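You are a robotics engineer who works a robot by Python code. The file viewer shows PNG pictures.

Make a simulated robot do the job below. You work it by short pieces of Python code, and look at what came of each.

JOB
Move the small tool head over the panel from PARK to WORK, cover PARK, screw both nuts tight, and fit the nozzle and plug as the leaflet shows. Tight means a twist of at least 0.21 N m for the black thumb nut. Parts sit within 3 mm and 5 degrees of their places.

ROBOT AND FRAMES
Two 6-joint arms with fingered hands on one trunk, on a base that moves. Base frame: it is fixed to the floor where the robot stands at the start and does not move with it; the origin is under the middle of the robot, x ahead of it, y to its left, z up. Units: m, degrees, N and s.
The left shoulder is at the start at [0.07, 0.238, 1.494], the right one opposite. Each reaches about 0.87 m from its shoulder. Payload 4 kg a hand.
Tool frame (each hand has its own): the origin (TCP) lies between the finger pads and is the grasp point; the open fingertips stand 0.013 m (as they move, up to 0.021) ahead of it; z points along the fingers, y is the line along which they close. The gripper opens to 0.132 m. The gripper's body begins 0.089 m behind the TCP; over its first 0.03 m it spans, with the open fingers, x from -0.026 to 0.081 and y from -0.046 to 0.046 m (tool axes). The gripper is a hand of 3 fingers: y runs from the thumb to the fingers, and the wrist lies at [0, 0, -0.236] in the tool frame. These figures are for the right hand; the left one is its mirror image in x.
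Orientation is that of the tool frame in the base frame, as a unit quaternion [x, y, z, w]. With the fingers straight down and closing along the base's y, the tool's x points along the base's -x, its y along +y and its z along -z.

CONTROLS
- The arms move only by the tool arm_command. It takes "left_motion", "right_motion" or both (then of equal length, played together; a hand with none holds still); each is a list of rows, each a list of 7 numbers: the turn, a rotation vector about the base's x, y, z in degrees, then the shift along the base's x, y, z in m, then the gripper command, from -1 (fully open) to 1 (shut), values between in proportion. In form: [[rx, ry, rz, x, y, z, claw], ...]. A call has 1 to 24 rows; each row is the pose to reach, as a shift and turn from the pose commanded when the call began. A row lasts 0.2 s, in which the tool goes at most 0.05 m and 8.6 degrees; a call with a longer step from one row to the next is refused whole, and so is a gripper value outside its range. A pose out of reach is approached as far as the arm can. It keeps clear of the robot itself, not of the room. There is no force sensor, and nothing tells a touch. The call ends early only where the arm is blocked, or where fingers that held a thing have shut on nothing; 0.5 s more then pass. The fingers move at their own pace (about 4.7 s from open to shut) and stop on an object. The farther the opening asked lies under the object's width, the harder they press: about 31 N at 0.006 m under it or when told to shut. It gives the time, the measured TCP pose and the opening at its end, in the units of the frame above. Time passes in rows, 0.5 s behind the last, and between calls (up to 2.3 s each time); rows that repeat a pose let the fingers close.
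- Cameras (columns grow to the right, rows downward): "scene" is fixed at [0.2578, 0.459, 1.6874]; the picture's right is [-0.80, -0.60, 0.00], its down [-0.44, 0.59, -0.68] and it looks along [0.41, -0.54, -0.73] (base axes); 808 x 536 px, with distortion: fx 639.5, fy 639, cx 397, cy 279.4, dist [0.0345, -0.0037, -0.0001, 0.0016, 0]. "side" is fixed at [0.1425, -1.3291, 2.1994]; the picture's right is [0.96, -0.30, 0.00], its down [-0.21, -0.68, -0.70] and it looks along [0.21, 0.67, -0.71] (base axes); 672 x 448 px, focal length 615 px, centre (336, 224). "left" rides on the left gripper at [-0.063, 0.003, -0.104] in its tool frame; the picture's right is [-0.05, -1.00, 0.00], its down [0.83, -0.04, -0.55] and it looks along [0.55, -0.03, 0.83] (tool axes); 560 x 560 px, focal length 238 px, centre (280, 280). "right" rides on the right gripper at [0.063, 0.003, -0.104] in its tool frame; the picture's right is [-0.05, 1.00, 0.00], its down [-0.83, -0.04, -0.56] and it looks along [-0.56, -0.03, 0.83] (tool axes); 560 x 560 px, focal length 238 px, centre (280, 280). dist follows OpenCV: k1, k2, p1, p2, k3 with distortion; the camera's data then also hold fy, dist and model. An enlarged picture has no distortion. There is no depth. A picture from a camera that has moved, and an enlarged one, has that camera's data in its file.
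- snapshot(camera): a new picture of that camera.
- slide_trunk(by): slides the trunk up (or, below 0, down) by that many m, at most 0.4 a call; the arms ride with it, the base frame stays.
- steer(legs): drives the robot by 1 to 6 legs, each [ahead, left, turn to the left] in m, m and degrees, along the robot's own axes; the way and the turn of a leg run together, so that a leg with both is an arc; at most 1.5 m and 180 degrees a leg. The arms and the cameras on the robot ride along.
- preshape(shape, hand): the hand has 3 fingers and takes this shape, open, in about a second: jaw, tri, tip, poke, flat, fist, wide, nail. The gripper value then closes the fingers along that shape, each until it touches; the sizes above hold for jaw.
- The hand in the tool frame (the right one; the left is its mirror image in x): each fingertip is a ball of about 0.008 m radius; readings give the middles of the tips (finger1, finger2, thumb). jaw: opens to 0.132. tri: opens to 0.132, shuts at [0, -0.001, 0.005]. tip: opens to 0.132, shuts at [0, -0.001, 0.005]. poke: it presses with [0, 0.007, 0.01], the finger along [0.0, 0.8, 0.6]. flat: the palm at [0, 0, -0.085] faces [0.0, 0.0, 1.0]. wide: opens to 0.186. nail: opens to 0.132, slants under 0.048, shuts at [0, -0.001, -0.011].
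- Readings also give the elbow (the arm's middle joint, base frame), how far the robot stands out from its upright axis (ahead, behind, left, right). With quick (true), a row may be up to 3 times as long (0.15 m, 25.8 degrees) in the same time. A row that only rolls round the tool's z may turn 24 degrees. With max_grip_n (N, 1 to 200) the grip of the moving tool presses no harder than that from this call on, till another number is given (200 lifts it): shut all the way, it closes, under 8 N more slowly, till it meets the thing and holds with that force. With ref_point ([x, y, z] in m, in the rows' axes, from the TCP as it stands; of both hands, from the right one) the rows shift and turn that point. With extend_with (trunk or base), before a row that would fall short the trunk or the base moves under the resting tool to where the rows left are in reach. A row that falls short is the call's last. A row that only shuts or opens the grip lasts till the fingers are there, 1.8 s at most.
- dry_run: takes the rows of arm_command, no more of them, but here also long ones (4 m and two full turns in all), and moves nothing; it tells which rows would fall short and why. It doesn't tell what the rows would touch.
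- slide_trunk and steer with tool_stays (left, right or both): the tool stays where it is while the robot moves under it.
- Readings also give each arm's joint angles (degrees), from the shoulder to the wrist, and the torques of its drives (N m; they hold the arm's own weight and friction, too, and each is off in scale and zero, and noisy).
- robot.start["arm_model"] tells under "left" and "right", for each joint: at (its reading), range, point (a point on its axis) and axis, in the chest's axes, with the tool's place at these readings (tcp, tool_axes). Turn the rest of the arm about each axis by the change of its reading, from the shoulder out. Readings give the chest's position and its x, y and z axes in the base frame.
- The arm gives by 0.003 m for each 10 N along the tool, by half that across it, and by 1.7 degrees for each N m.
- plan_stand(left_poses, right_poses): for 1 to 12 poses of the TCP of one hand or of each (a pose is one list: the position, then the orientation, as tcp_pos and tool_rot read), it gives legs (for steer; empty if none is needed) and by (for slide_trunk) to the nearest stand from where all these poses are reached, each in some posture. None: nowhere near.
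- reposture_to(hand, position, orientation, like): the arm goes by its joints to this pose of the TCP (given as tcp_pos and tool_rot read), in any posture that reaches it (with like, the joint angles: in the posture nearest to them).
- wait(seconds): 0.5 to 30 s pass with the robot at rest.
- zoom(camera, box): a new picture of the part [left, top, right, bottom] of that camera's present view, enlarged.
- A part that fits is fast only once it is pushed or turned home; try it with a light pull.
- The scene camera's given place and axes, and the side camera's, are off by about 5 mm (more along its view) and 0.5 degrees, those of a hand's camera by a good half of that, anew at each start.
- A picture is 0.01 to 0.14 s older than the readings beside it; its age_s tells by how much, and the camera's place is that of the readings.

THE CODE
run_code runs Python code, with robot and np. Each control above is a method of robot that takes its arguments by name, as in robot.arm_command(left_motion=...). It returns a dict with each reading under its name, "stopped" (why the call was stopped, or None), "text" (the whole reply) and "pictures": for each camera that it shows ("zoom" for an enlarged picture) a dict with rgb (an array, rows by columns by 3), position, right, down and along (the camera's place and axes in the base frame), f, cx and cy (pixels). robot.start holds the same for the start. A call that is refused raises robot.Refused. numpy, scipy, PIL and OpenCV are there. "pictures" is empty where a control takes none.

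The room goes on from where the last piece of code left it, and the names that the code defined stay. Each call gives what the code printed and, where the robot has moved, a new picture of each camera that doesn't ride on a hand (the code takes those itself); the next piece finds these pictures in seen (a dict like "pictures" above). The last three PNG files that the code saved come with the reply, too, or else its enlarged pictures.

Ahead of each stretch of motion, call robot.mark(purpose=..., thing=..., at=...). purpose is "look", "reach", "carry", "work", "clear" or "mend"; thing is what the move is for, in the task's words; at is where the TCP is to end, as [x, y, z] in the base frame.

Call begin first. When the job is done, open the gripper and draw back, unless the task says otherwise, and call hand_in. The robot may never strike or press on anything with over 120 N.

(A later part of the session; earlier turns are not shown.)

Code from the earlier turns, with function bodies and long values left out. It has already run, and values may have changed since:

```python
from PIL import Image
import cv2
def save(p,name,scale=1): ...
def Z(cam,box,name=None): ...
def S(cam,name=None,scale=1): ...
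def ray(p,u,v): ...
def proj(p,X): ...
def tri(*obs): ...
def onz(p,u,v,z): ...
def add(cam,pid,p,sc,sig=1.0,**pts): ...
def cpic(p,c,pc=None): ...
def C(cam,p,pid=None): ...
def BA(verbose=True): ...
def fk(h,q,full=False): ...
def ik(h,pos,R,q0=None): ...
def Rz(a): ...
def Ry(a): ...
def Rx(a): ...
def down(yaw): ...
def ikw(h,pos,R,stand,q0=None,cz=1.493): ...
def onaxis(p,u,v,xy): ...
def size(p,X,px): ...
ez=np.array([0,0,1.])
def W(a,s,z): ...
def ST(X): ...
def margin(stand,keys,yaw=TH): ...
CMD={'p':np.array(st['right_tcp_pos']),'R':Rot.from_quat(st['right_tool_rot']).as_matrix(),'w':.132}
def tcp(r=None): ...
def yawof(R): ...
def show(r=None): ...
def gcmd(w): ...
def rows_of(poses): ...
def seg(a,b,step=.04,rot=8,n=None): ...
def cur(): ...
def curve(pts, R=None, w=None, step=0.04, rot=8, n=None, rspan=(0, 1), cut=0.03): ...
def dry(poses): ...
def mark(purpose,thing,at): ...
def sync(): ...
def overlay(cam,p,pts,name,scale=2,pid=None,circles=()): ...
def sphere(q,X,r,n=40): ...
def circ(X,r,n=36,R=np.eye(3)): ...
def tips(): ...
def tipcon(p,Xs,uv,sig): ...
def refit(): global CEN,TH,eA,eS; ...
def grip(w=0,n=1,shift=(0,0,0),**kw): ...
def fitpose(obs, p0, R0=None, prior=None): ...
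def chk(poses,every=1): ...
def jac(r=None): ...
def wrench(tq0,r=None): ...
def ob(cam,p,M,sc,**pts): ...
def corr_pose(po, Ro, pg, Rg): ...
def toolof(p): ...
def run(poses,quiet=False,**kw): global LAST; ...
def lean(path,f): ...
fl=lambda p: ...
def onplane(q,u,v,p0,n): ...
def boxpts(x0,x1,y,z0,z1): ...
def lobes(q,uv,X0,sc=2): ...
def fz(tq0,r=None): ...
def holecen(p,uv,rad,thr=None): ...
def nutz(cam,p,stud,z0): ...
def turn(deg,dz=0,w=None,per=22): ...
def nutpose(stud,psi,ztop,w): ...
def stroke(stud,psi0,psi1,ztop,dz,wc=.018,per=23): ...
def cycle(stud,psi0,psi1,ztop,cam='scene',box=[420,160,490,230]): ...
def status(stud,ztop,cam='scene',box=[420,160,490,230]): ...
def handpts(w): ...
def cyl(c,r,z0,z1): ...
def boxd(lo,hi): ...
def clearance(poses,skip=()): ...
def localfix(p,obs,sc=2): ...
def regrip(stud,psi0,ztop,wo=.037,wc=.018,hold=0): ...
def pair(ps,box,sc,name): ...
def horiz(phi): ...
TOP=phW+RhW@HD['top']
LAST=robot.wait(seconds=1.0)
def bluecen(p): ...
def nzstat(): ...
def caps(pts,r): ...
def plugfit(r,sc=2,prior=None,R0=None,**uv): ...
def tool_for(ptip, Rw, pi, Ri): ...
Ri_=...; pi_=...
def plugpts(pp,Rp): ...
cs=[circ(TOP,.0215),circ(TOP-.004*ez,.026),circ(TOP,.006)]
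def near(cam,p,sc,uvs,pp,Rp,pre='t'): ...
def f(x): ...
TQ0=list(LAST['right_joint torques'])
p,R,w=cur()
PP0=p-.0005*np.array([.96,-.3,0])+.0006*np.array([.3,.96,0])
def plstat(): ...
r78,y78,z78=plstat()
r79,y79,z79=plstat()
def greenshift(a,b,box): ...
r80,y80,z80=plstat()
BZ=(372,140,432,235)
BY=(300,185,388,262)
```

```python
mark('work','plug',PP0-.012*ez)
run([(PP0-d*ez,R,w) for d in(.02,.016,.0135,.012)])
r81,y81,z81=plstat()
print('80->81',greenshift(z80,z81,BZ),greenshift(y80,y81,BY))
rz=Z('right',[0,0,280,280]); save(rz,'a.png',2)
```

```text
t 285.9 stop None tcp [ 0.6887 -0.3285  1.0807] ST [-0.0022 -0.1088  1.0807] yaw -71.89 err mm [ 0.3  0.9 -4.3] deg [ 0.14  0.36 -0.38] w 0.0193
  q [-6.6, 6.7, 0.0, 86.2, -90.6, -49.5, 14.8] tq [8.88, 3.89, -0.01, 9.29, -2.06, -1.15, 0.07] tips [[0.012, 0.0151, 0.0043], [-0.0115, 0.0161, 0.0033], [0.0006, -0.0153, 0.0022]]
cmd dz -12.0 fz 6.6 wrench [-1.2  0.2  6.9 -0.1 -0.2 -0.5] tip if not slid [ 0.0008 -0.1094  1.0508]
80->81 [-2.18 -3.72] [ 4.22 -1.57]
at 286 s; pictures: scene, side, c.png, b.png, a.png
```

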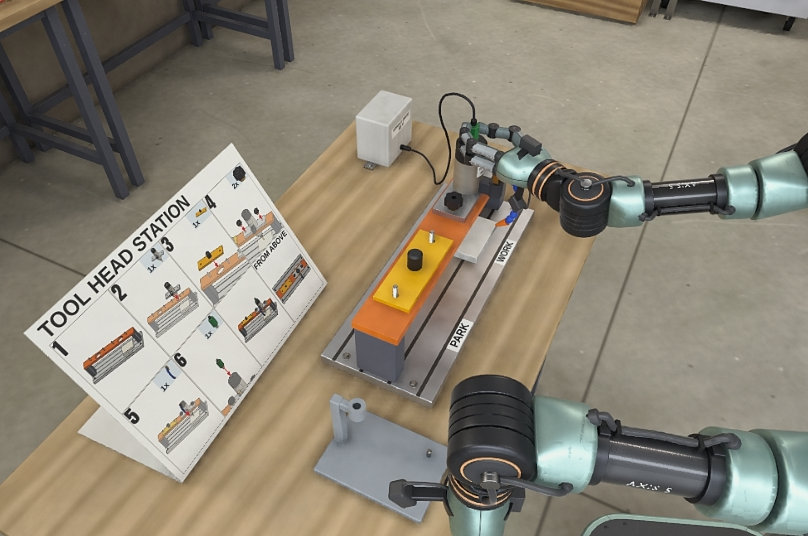

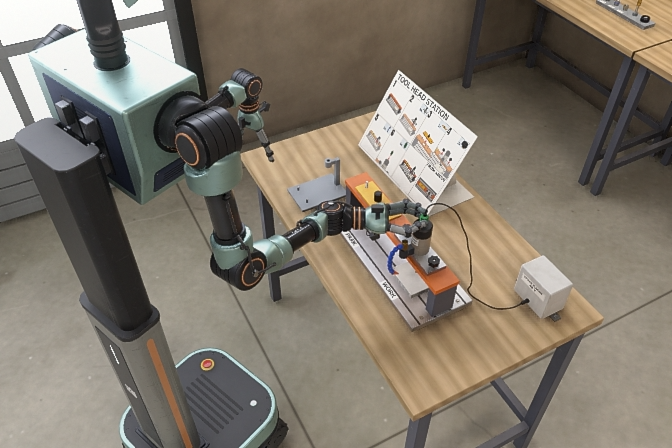

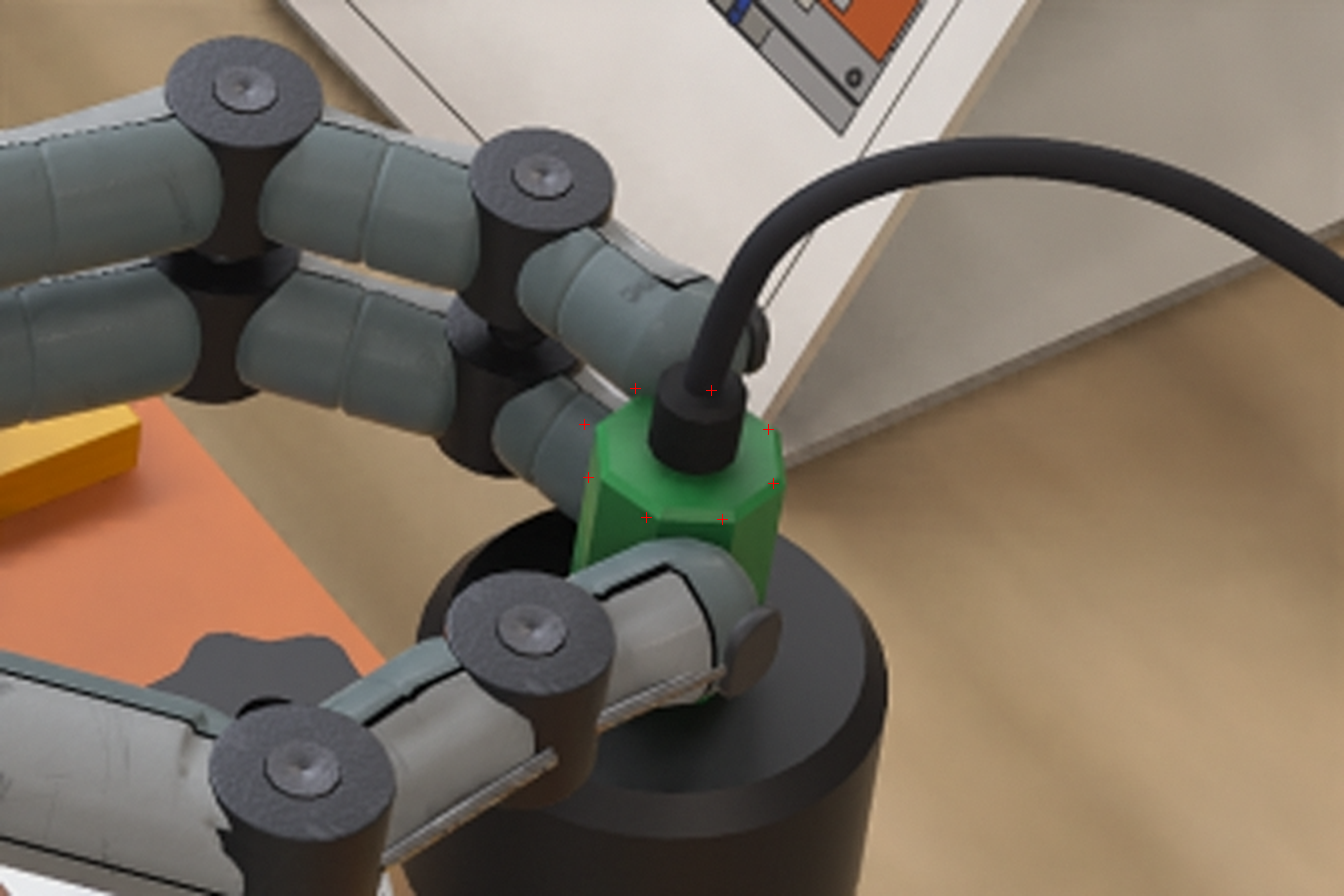

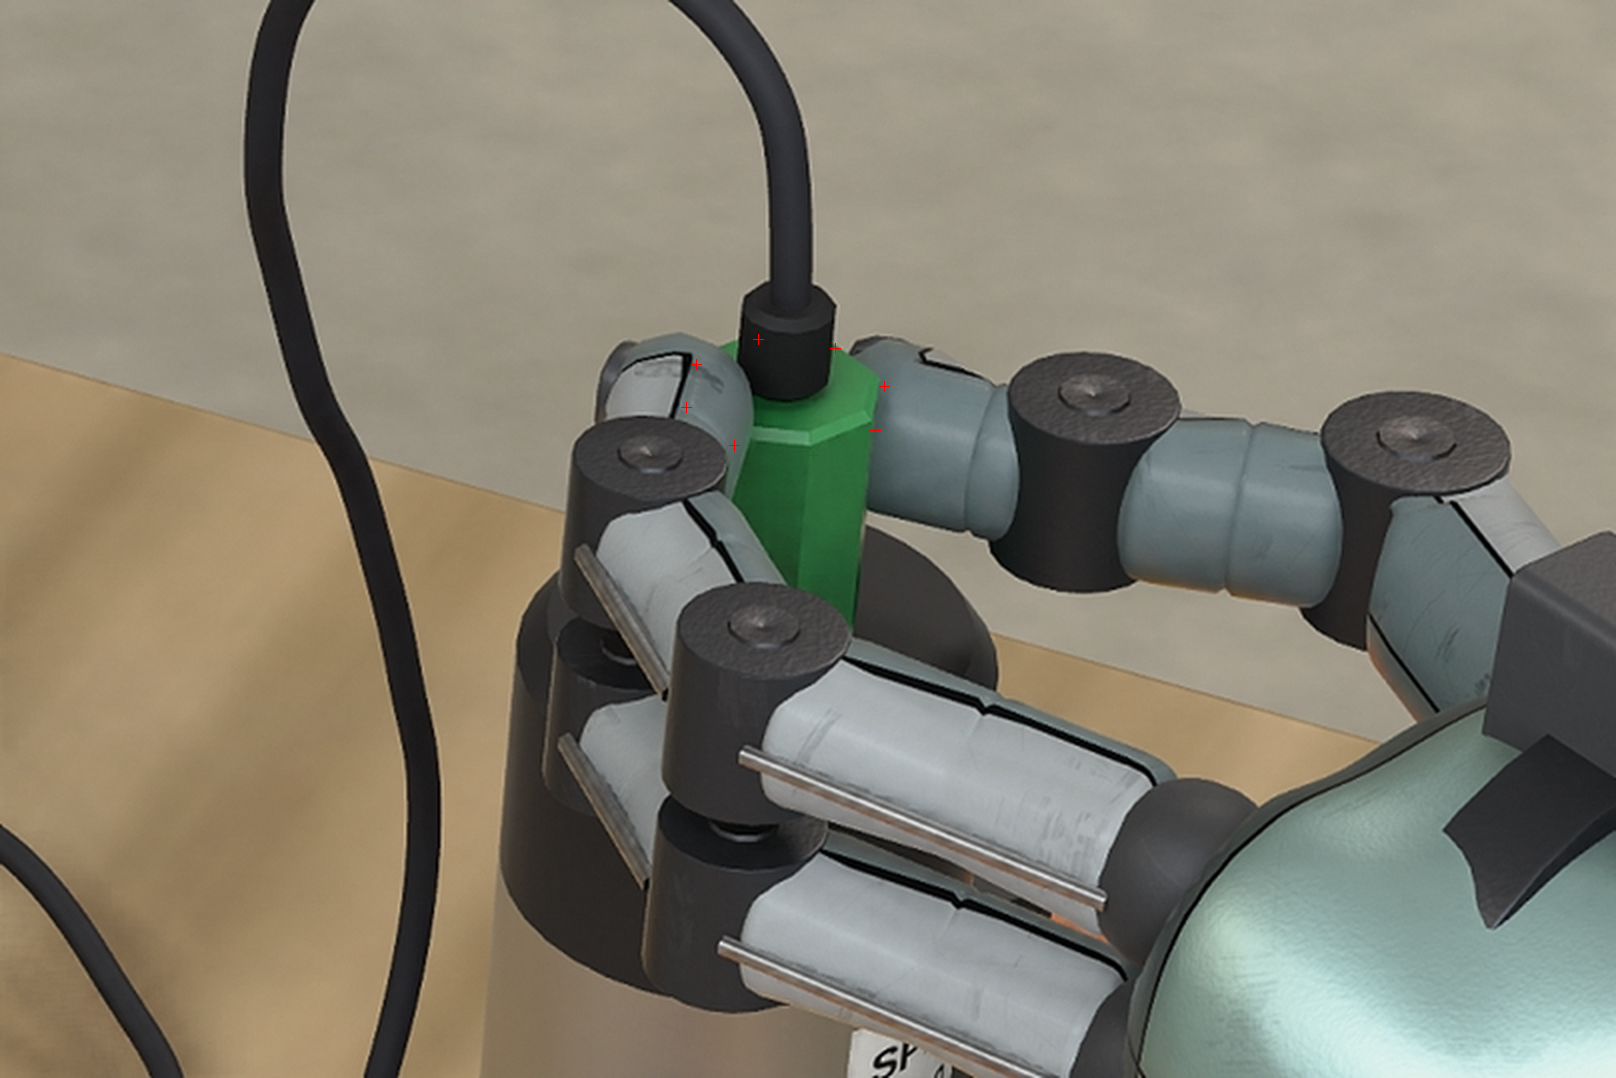

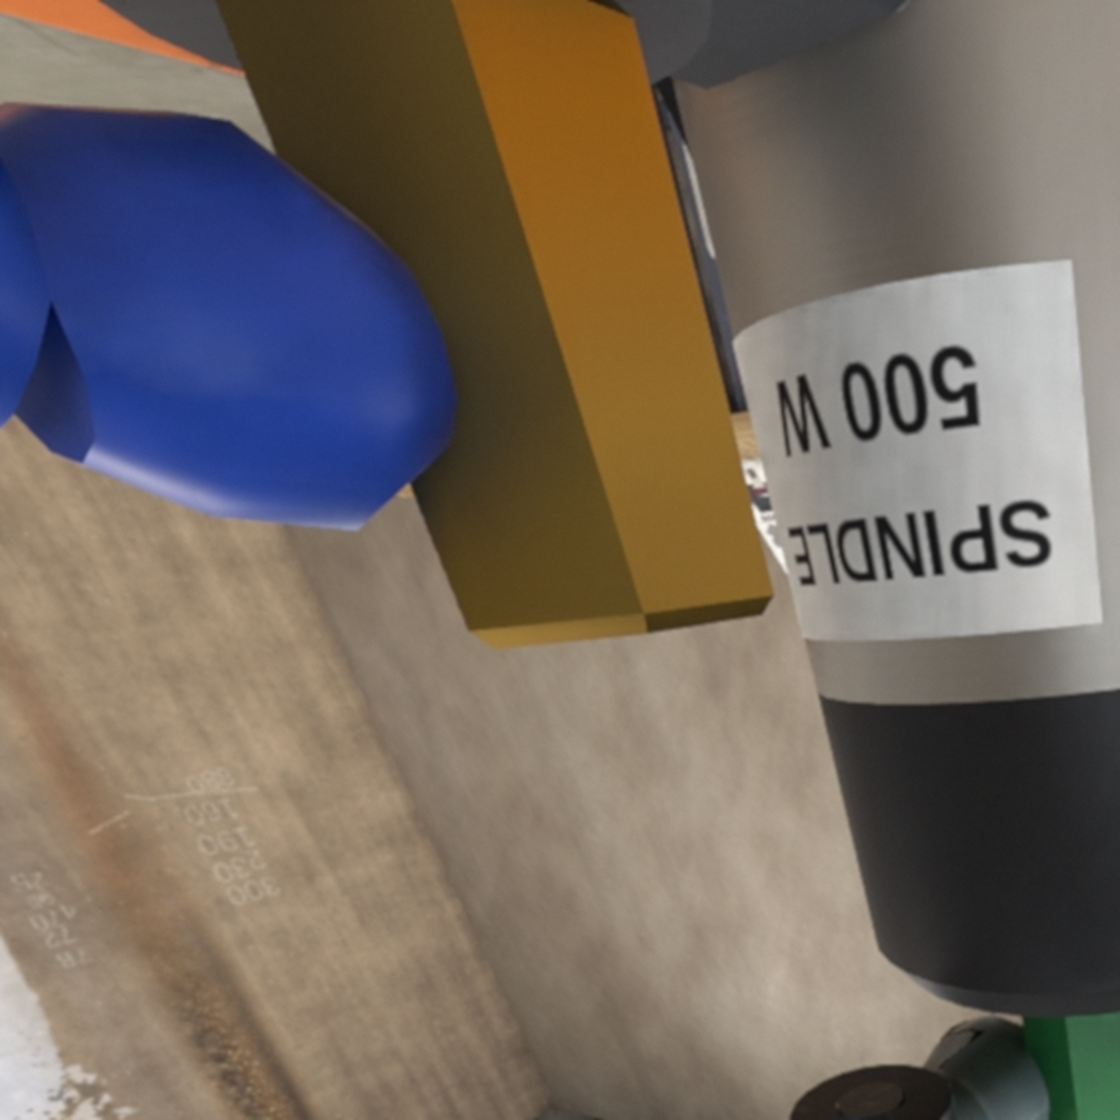

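```python
p,R,w=cur(); pn=PP0-.0155*ez
END=pn-.085*R[:,2]+.008*ez
save_cmd=dict(CMD); CMD.update(p=pn,w=.045)
path=curve([pn+.006*ez-.015*R[:,2],END],R,.07,step=.025); clearance(path); CMD.update(save_cmd); chk(path,2); dry(path)
mark('clear','plug',END)
run([(pn,R,w),(pn,R,.045)]+path)
rF=S('right','a.png',2); zF=Z('scene',[425,95,535,235]); yF=Z('side',[375,195,465,290]); save(zF,'b.png',2); save(yF,'c.png',2)
```

```text
{'head': (10.4, 0)}
0 [-0.0135 -0.1041  1.0863] [ -8.   6.   0.  88. -92. -50.  14.] 0.0
2 [-0.0496 -0.0857  1.0895] [-13.   1.   0.  93. -96. -50.  14.] 0.0
4 [-0.0784 -0.071   1.0909] [ -16.   -4.    0.   96. -101.  -49.   14.] 0.0
every row is in reach
right fingertips at the last pose, as now bent (base frame): [[0.614, -0.29, 1.078], [0.615, -0.29, 1.102], [0.604, -0.319, 1.089]]
t 288.7 stop None tcp [ 0.6065 -0.3039  1.0914] ST [-0.0785 -0.0696  1.0914] yaw -79.36 err mm [-0.4  1.3  0.5] deg [ 0.1   0.04 -0.38] w 0.0695
  q [-16.5, -3.9, 0.0, 96.8, -100.9, -49.5, 14.1] tq [3.76, -0.16, 0.38, 5.79, -0.64, -0.27, 0.09] tips [[0.0127, 0.0434, 0.0052], [-0.0119, 0.0424, 0.005], [-0.0005, -0.0436, 0.0033]]
at 289 s; pictures: scene, side, a.png, b.png, c.png
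```

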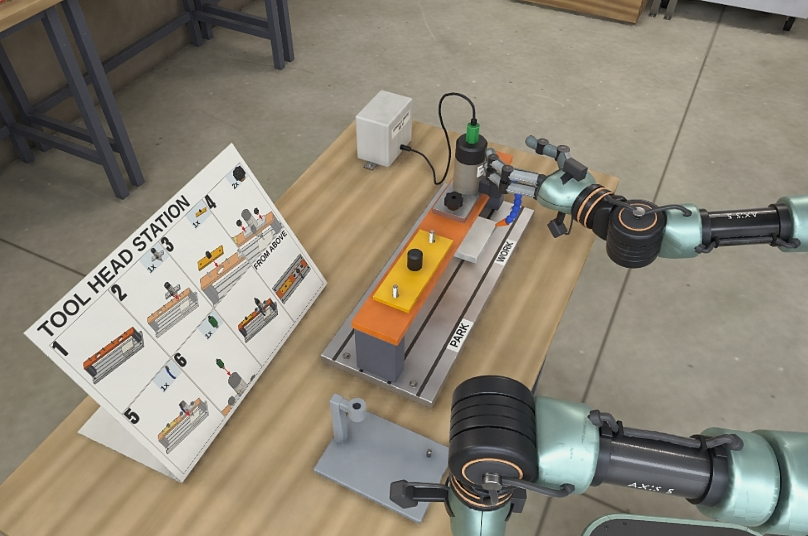

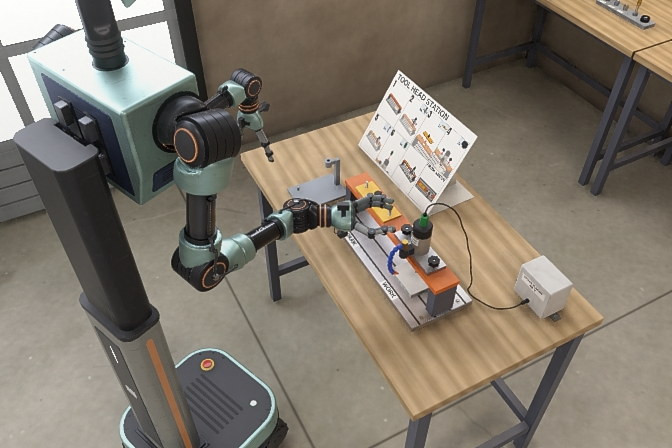

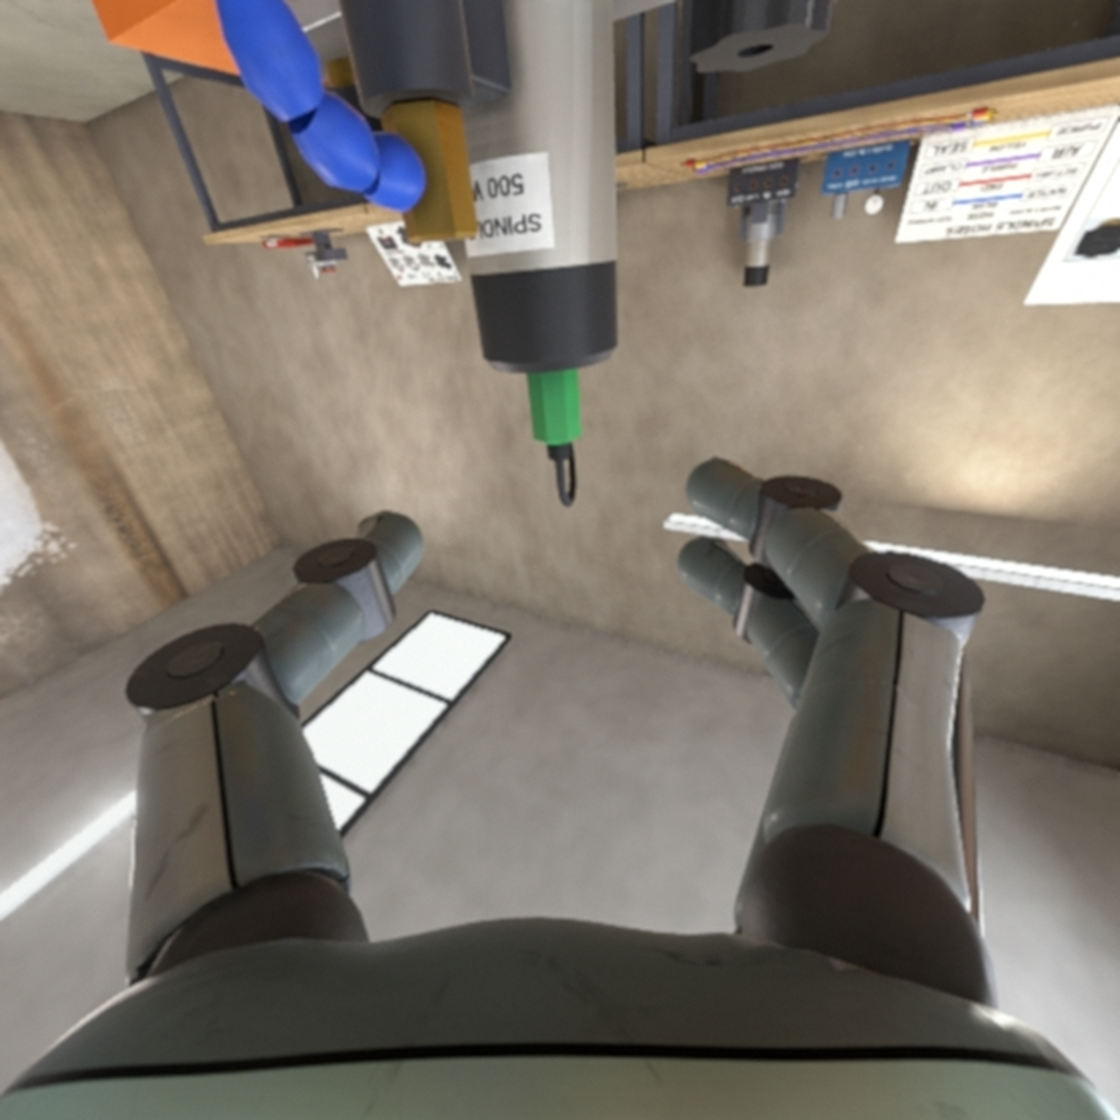

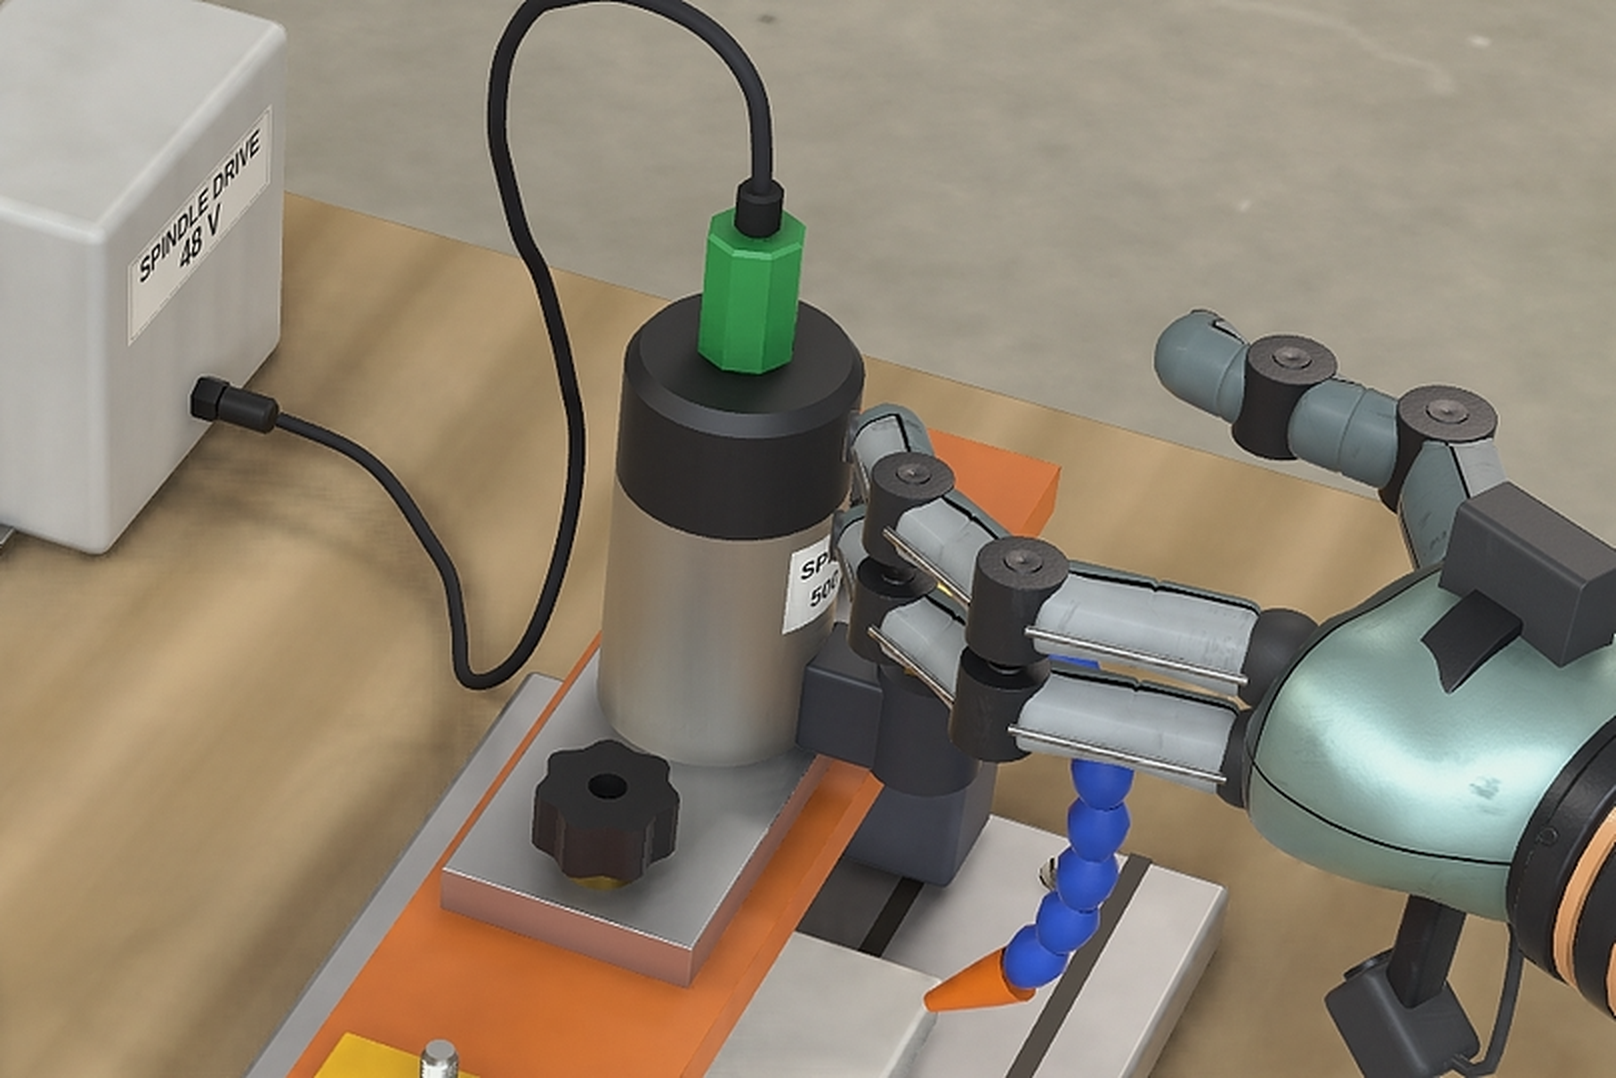

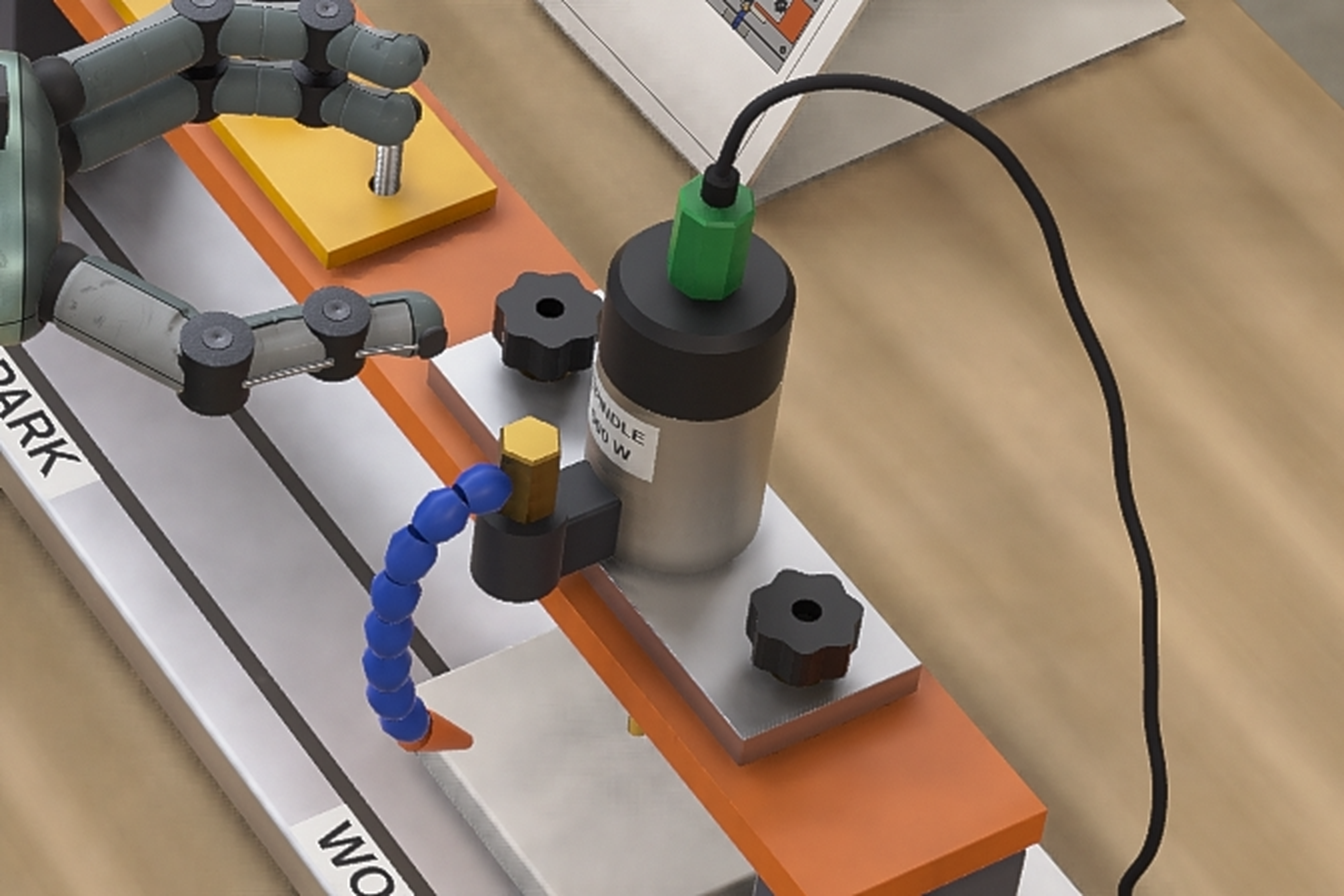

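```python
rS=Z('right',[170,15,260,105]); im=Image.fromarray((255*(rS['rgb']/255.)**.6).astype('uint8')).resize((1120,1120),Image.LANCZOS).rotate(180); im.save('a.png')
zS=Z('scene',[450,100,500,170]); Xh=plugpts(TOP+.015*ez,horiz(-30)); overlay('scene',zS,Xh[:16],'b.png',2)
zC=Z('scene',[340,190,500,340]); save(zC,'c.png',2)
```

```text
at 289 s; pictures: a.png, b.png, c.png
```

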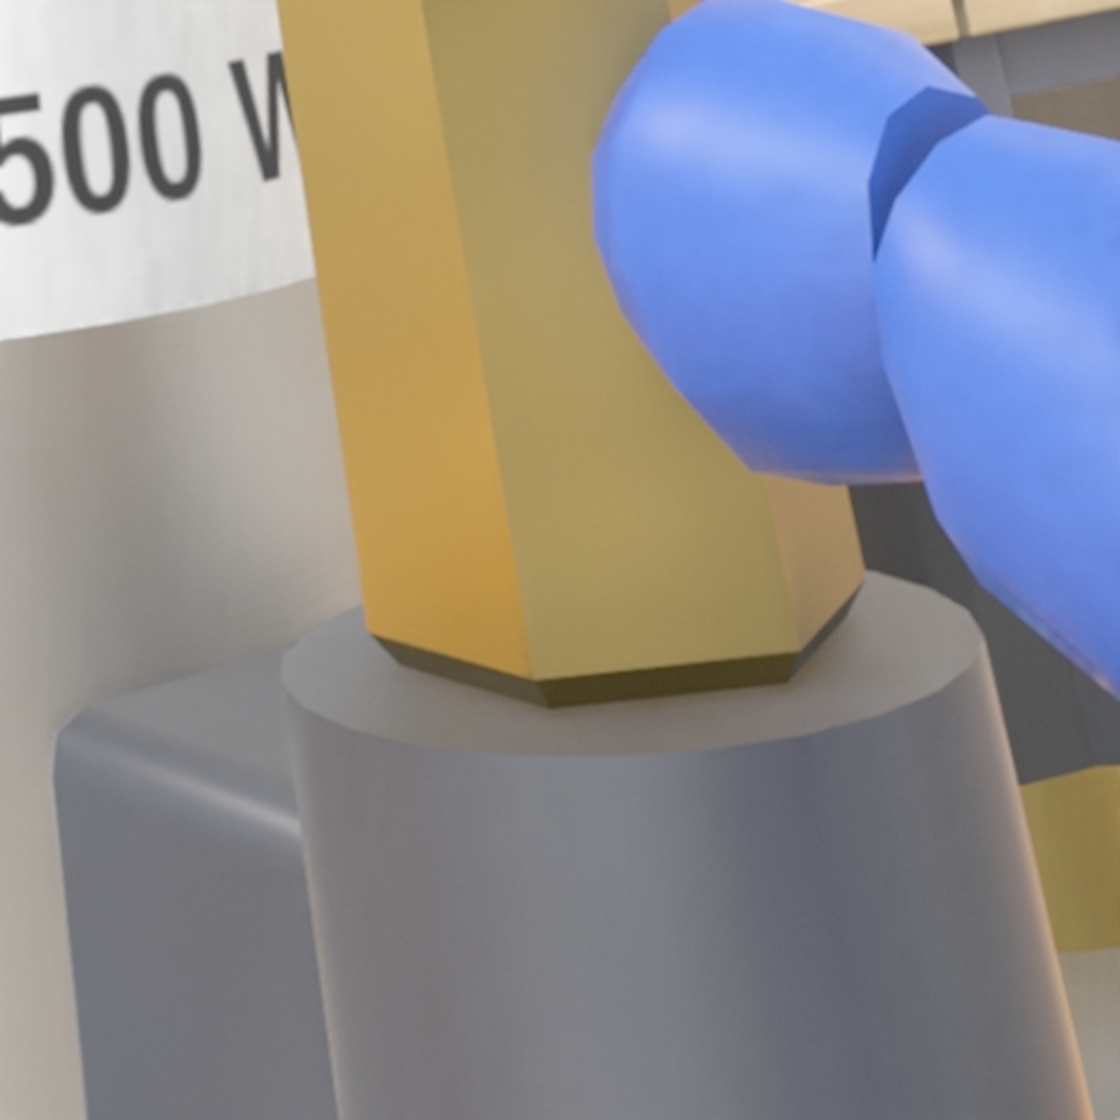

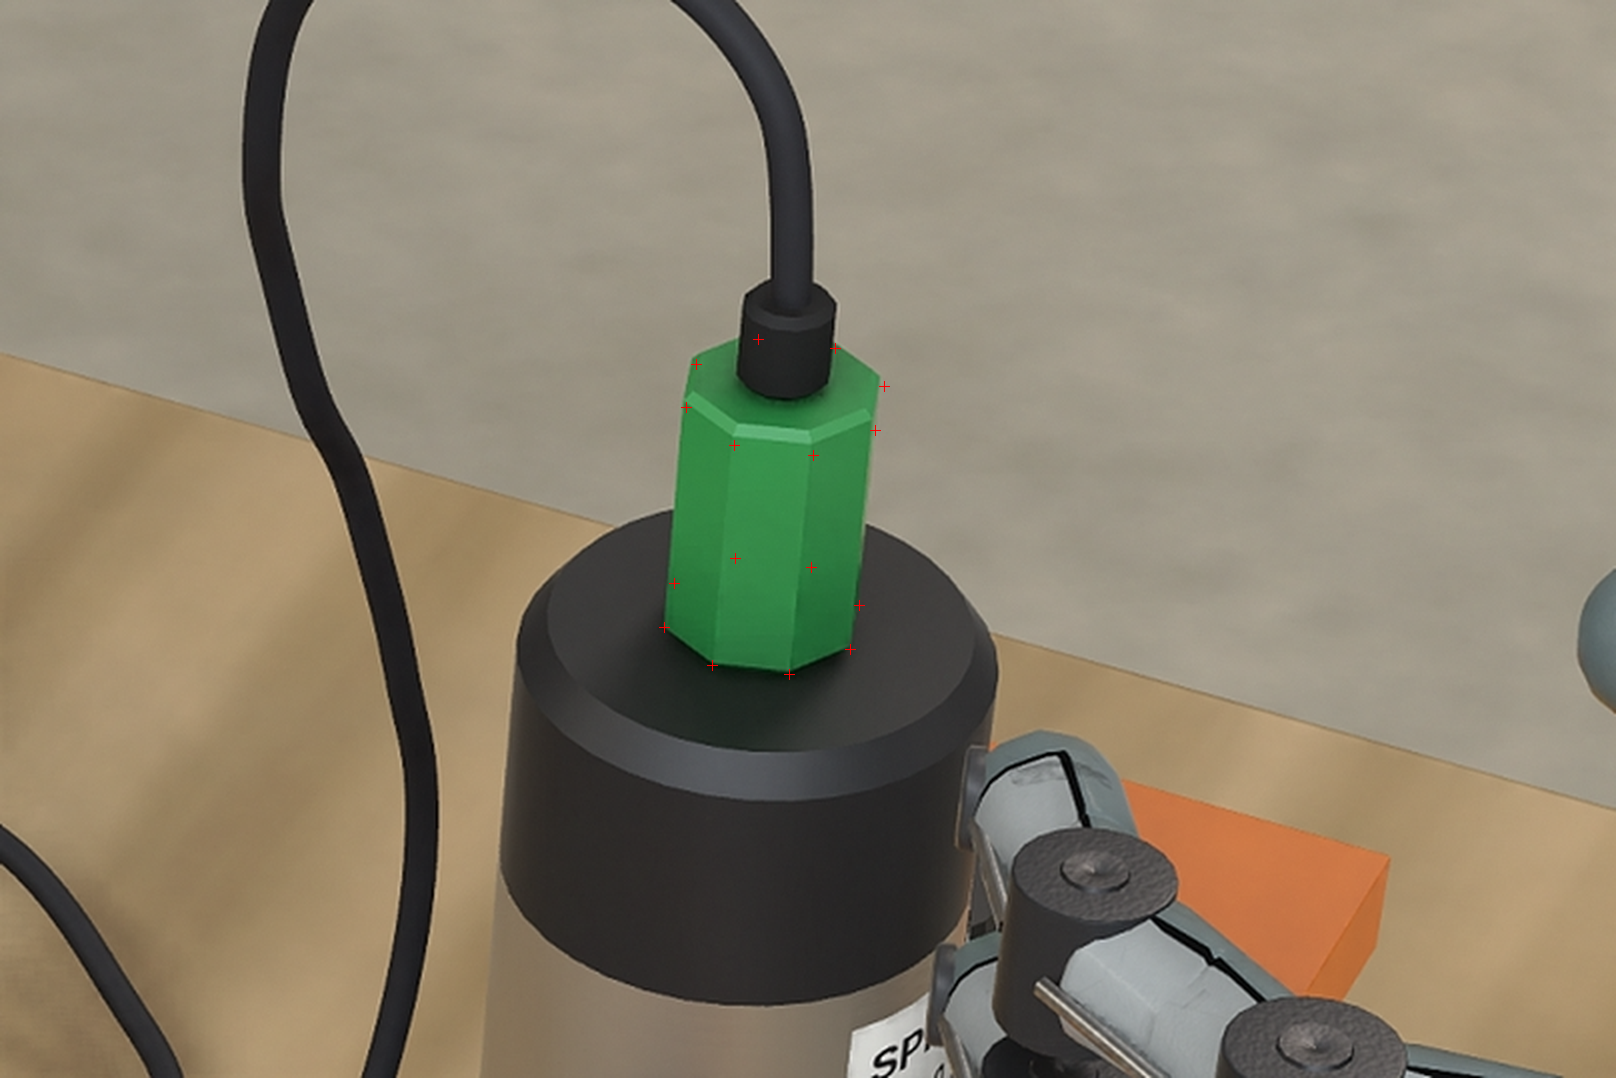

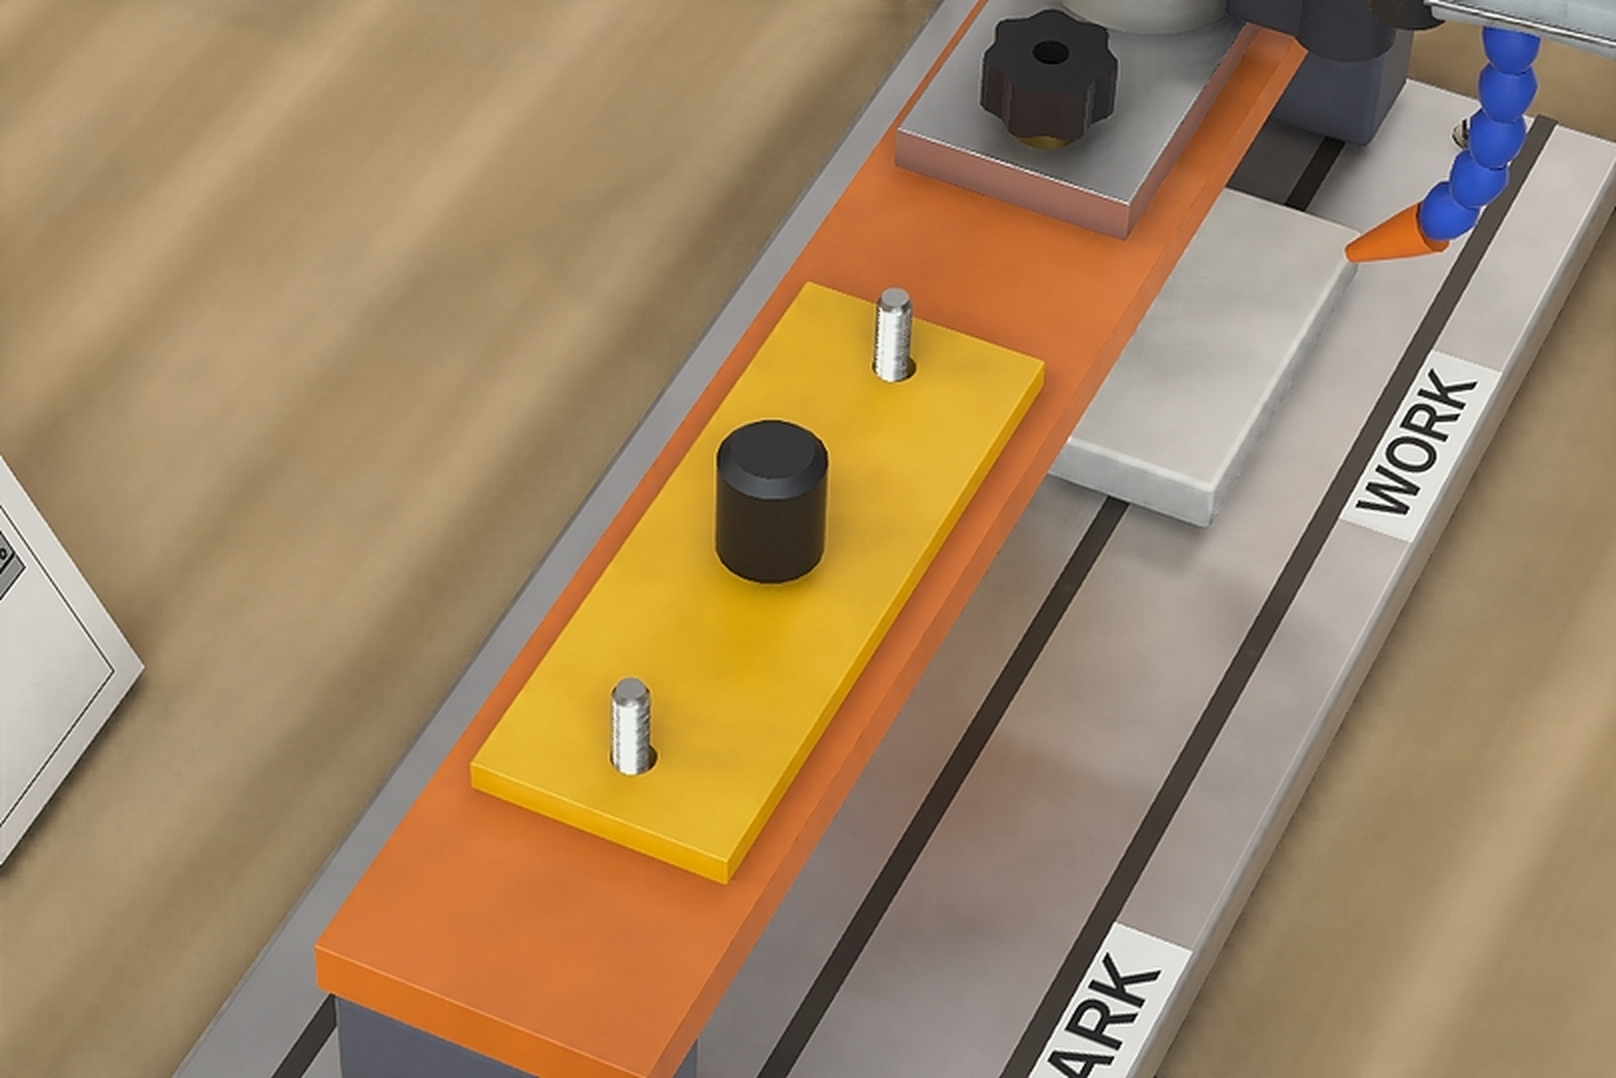

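```python
p,R,w=cur(); END=W(-.17,-.09,1.14)
path=curve([END],R,.132,n=8); clearance(path); chk(path,2)
t=robot.dry_run(right_motion=rows_of(path))['text']; print(t)
if 'every row is in reach' in t:
    mark('clear','plug',END); run(path)
    zF=Z('scene',[400,80,580,260]); yF=Z('side',[335,170,485,320]); save(zF,'b.png',2); save(yF,'c.png',2)
```

```text
{}
0 [-0.0861 -0.0726  1.0951] [ -18.   -4.    0.   98. -100.  -49.   13.] 0.0
2 [-0.1101 -0.0776  1.1079] [ -22.   -5.    0.  104. -101.  -48.   12.] 0.0
4 [-0.1383 -0.0834  1.123 ] [ -28.   -7.    0.  110. -102.  -47.   12.] 0.0
6 [-0.1623 -0.0884  1.1359] [ -33.   -9.    0.  115. -104.  -46.   12.] 0.0
7 [-0.17 -0.09  1.14] [ -35.  -10.    0.  117. -105.  -45.   12.] 0.0
right hand would fall short: row 7, 8 (row 7: the arm would meet the robot's body; short by 0.01 m and 0.0 degrees; the last pose is in reach with the trunk moved by -0.6 m; with extend_with the robot looks for a place from which the rows are in reach)
right fingertips at the last pose, as now bent (base frame): [[0.537, -0.299, 1.128], [0.537, -0.3, 1.152], [0.511, -0.383, 1.138]]
at 289 s; pictures: scene, side
```

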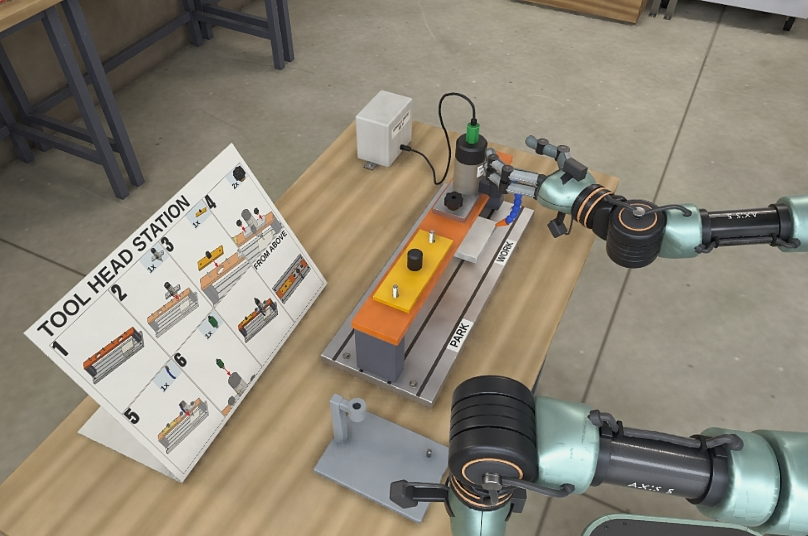

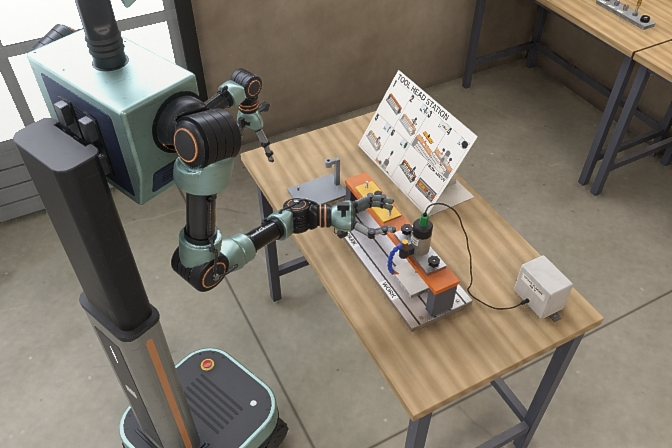

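```python
p,R,w=cur(); END=W(-.17,-.135,1.135)
path=curve([END],R,.132,n=8); clearance(path); chk(path,3)
t=robot.dry_run(right_motion=rows_of(path))['text']; print(t)
if 'every row is in reach' in t:
    mark('clear','plug',END); run(path)
    zF=Z('scene',[400,80,580,260]); yF=Z('side',[335,170,485,320]); save(zF,'b.png',2); save(yF,'c.png',2)
```

```text
{}
0 [-0.0861 -0.0764  1.0946] [ -18.   -3.    0.   98. -100.  -49.   14.] 0.0
3 [-0.1242 -0.103   1.113 ] [-27.  -1.   0. 108. -97. -49.  12.] 0.0
6 [-0.1623 -0.1296  1.1313] [-35.   1.   0. 116. -95. -50.  13.] 0.0
7 [-0.17  -0.135  1.135] [-37.   2.   0. 118. -95. -51.  13.] 0.0
every row is in reach
right fingertips at the last pose, as now bent (base frame): [[0.545, -0.343, 1.123], [0.545, -0.344, 1.147], [0.519, -0.427, 1.133]]
t 290.8 stop None tcp [ 0.5279 -0.3838  1.1343] ST [-0.1704 -0.1338  1.1343] yaw -79.28 err mm [-0.6  1.1 -0.7] deg [ 0.1   0.04 -0.22] w 0.132
  q [-37.4, 1.0, 0.0, 117.8, -95.9, -50.4, 13.6] tq [-0.63, 0.45, 0.32, 5.99, -0.55, -0.27, 0.05] tips [[0.012, 0.0736, 0.0055], [-0.0116, 0.0732, 0.006], [-0.0003, -0.0755, 0.004]]
at 291 s; pictures: scene, side, b.png, c.png
```

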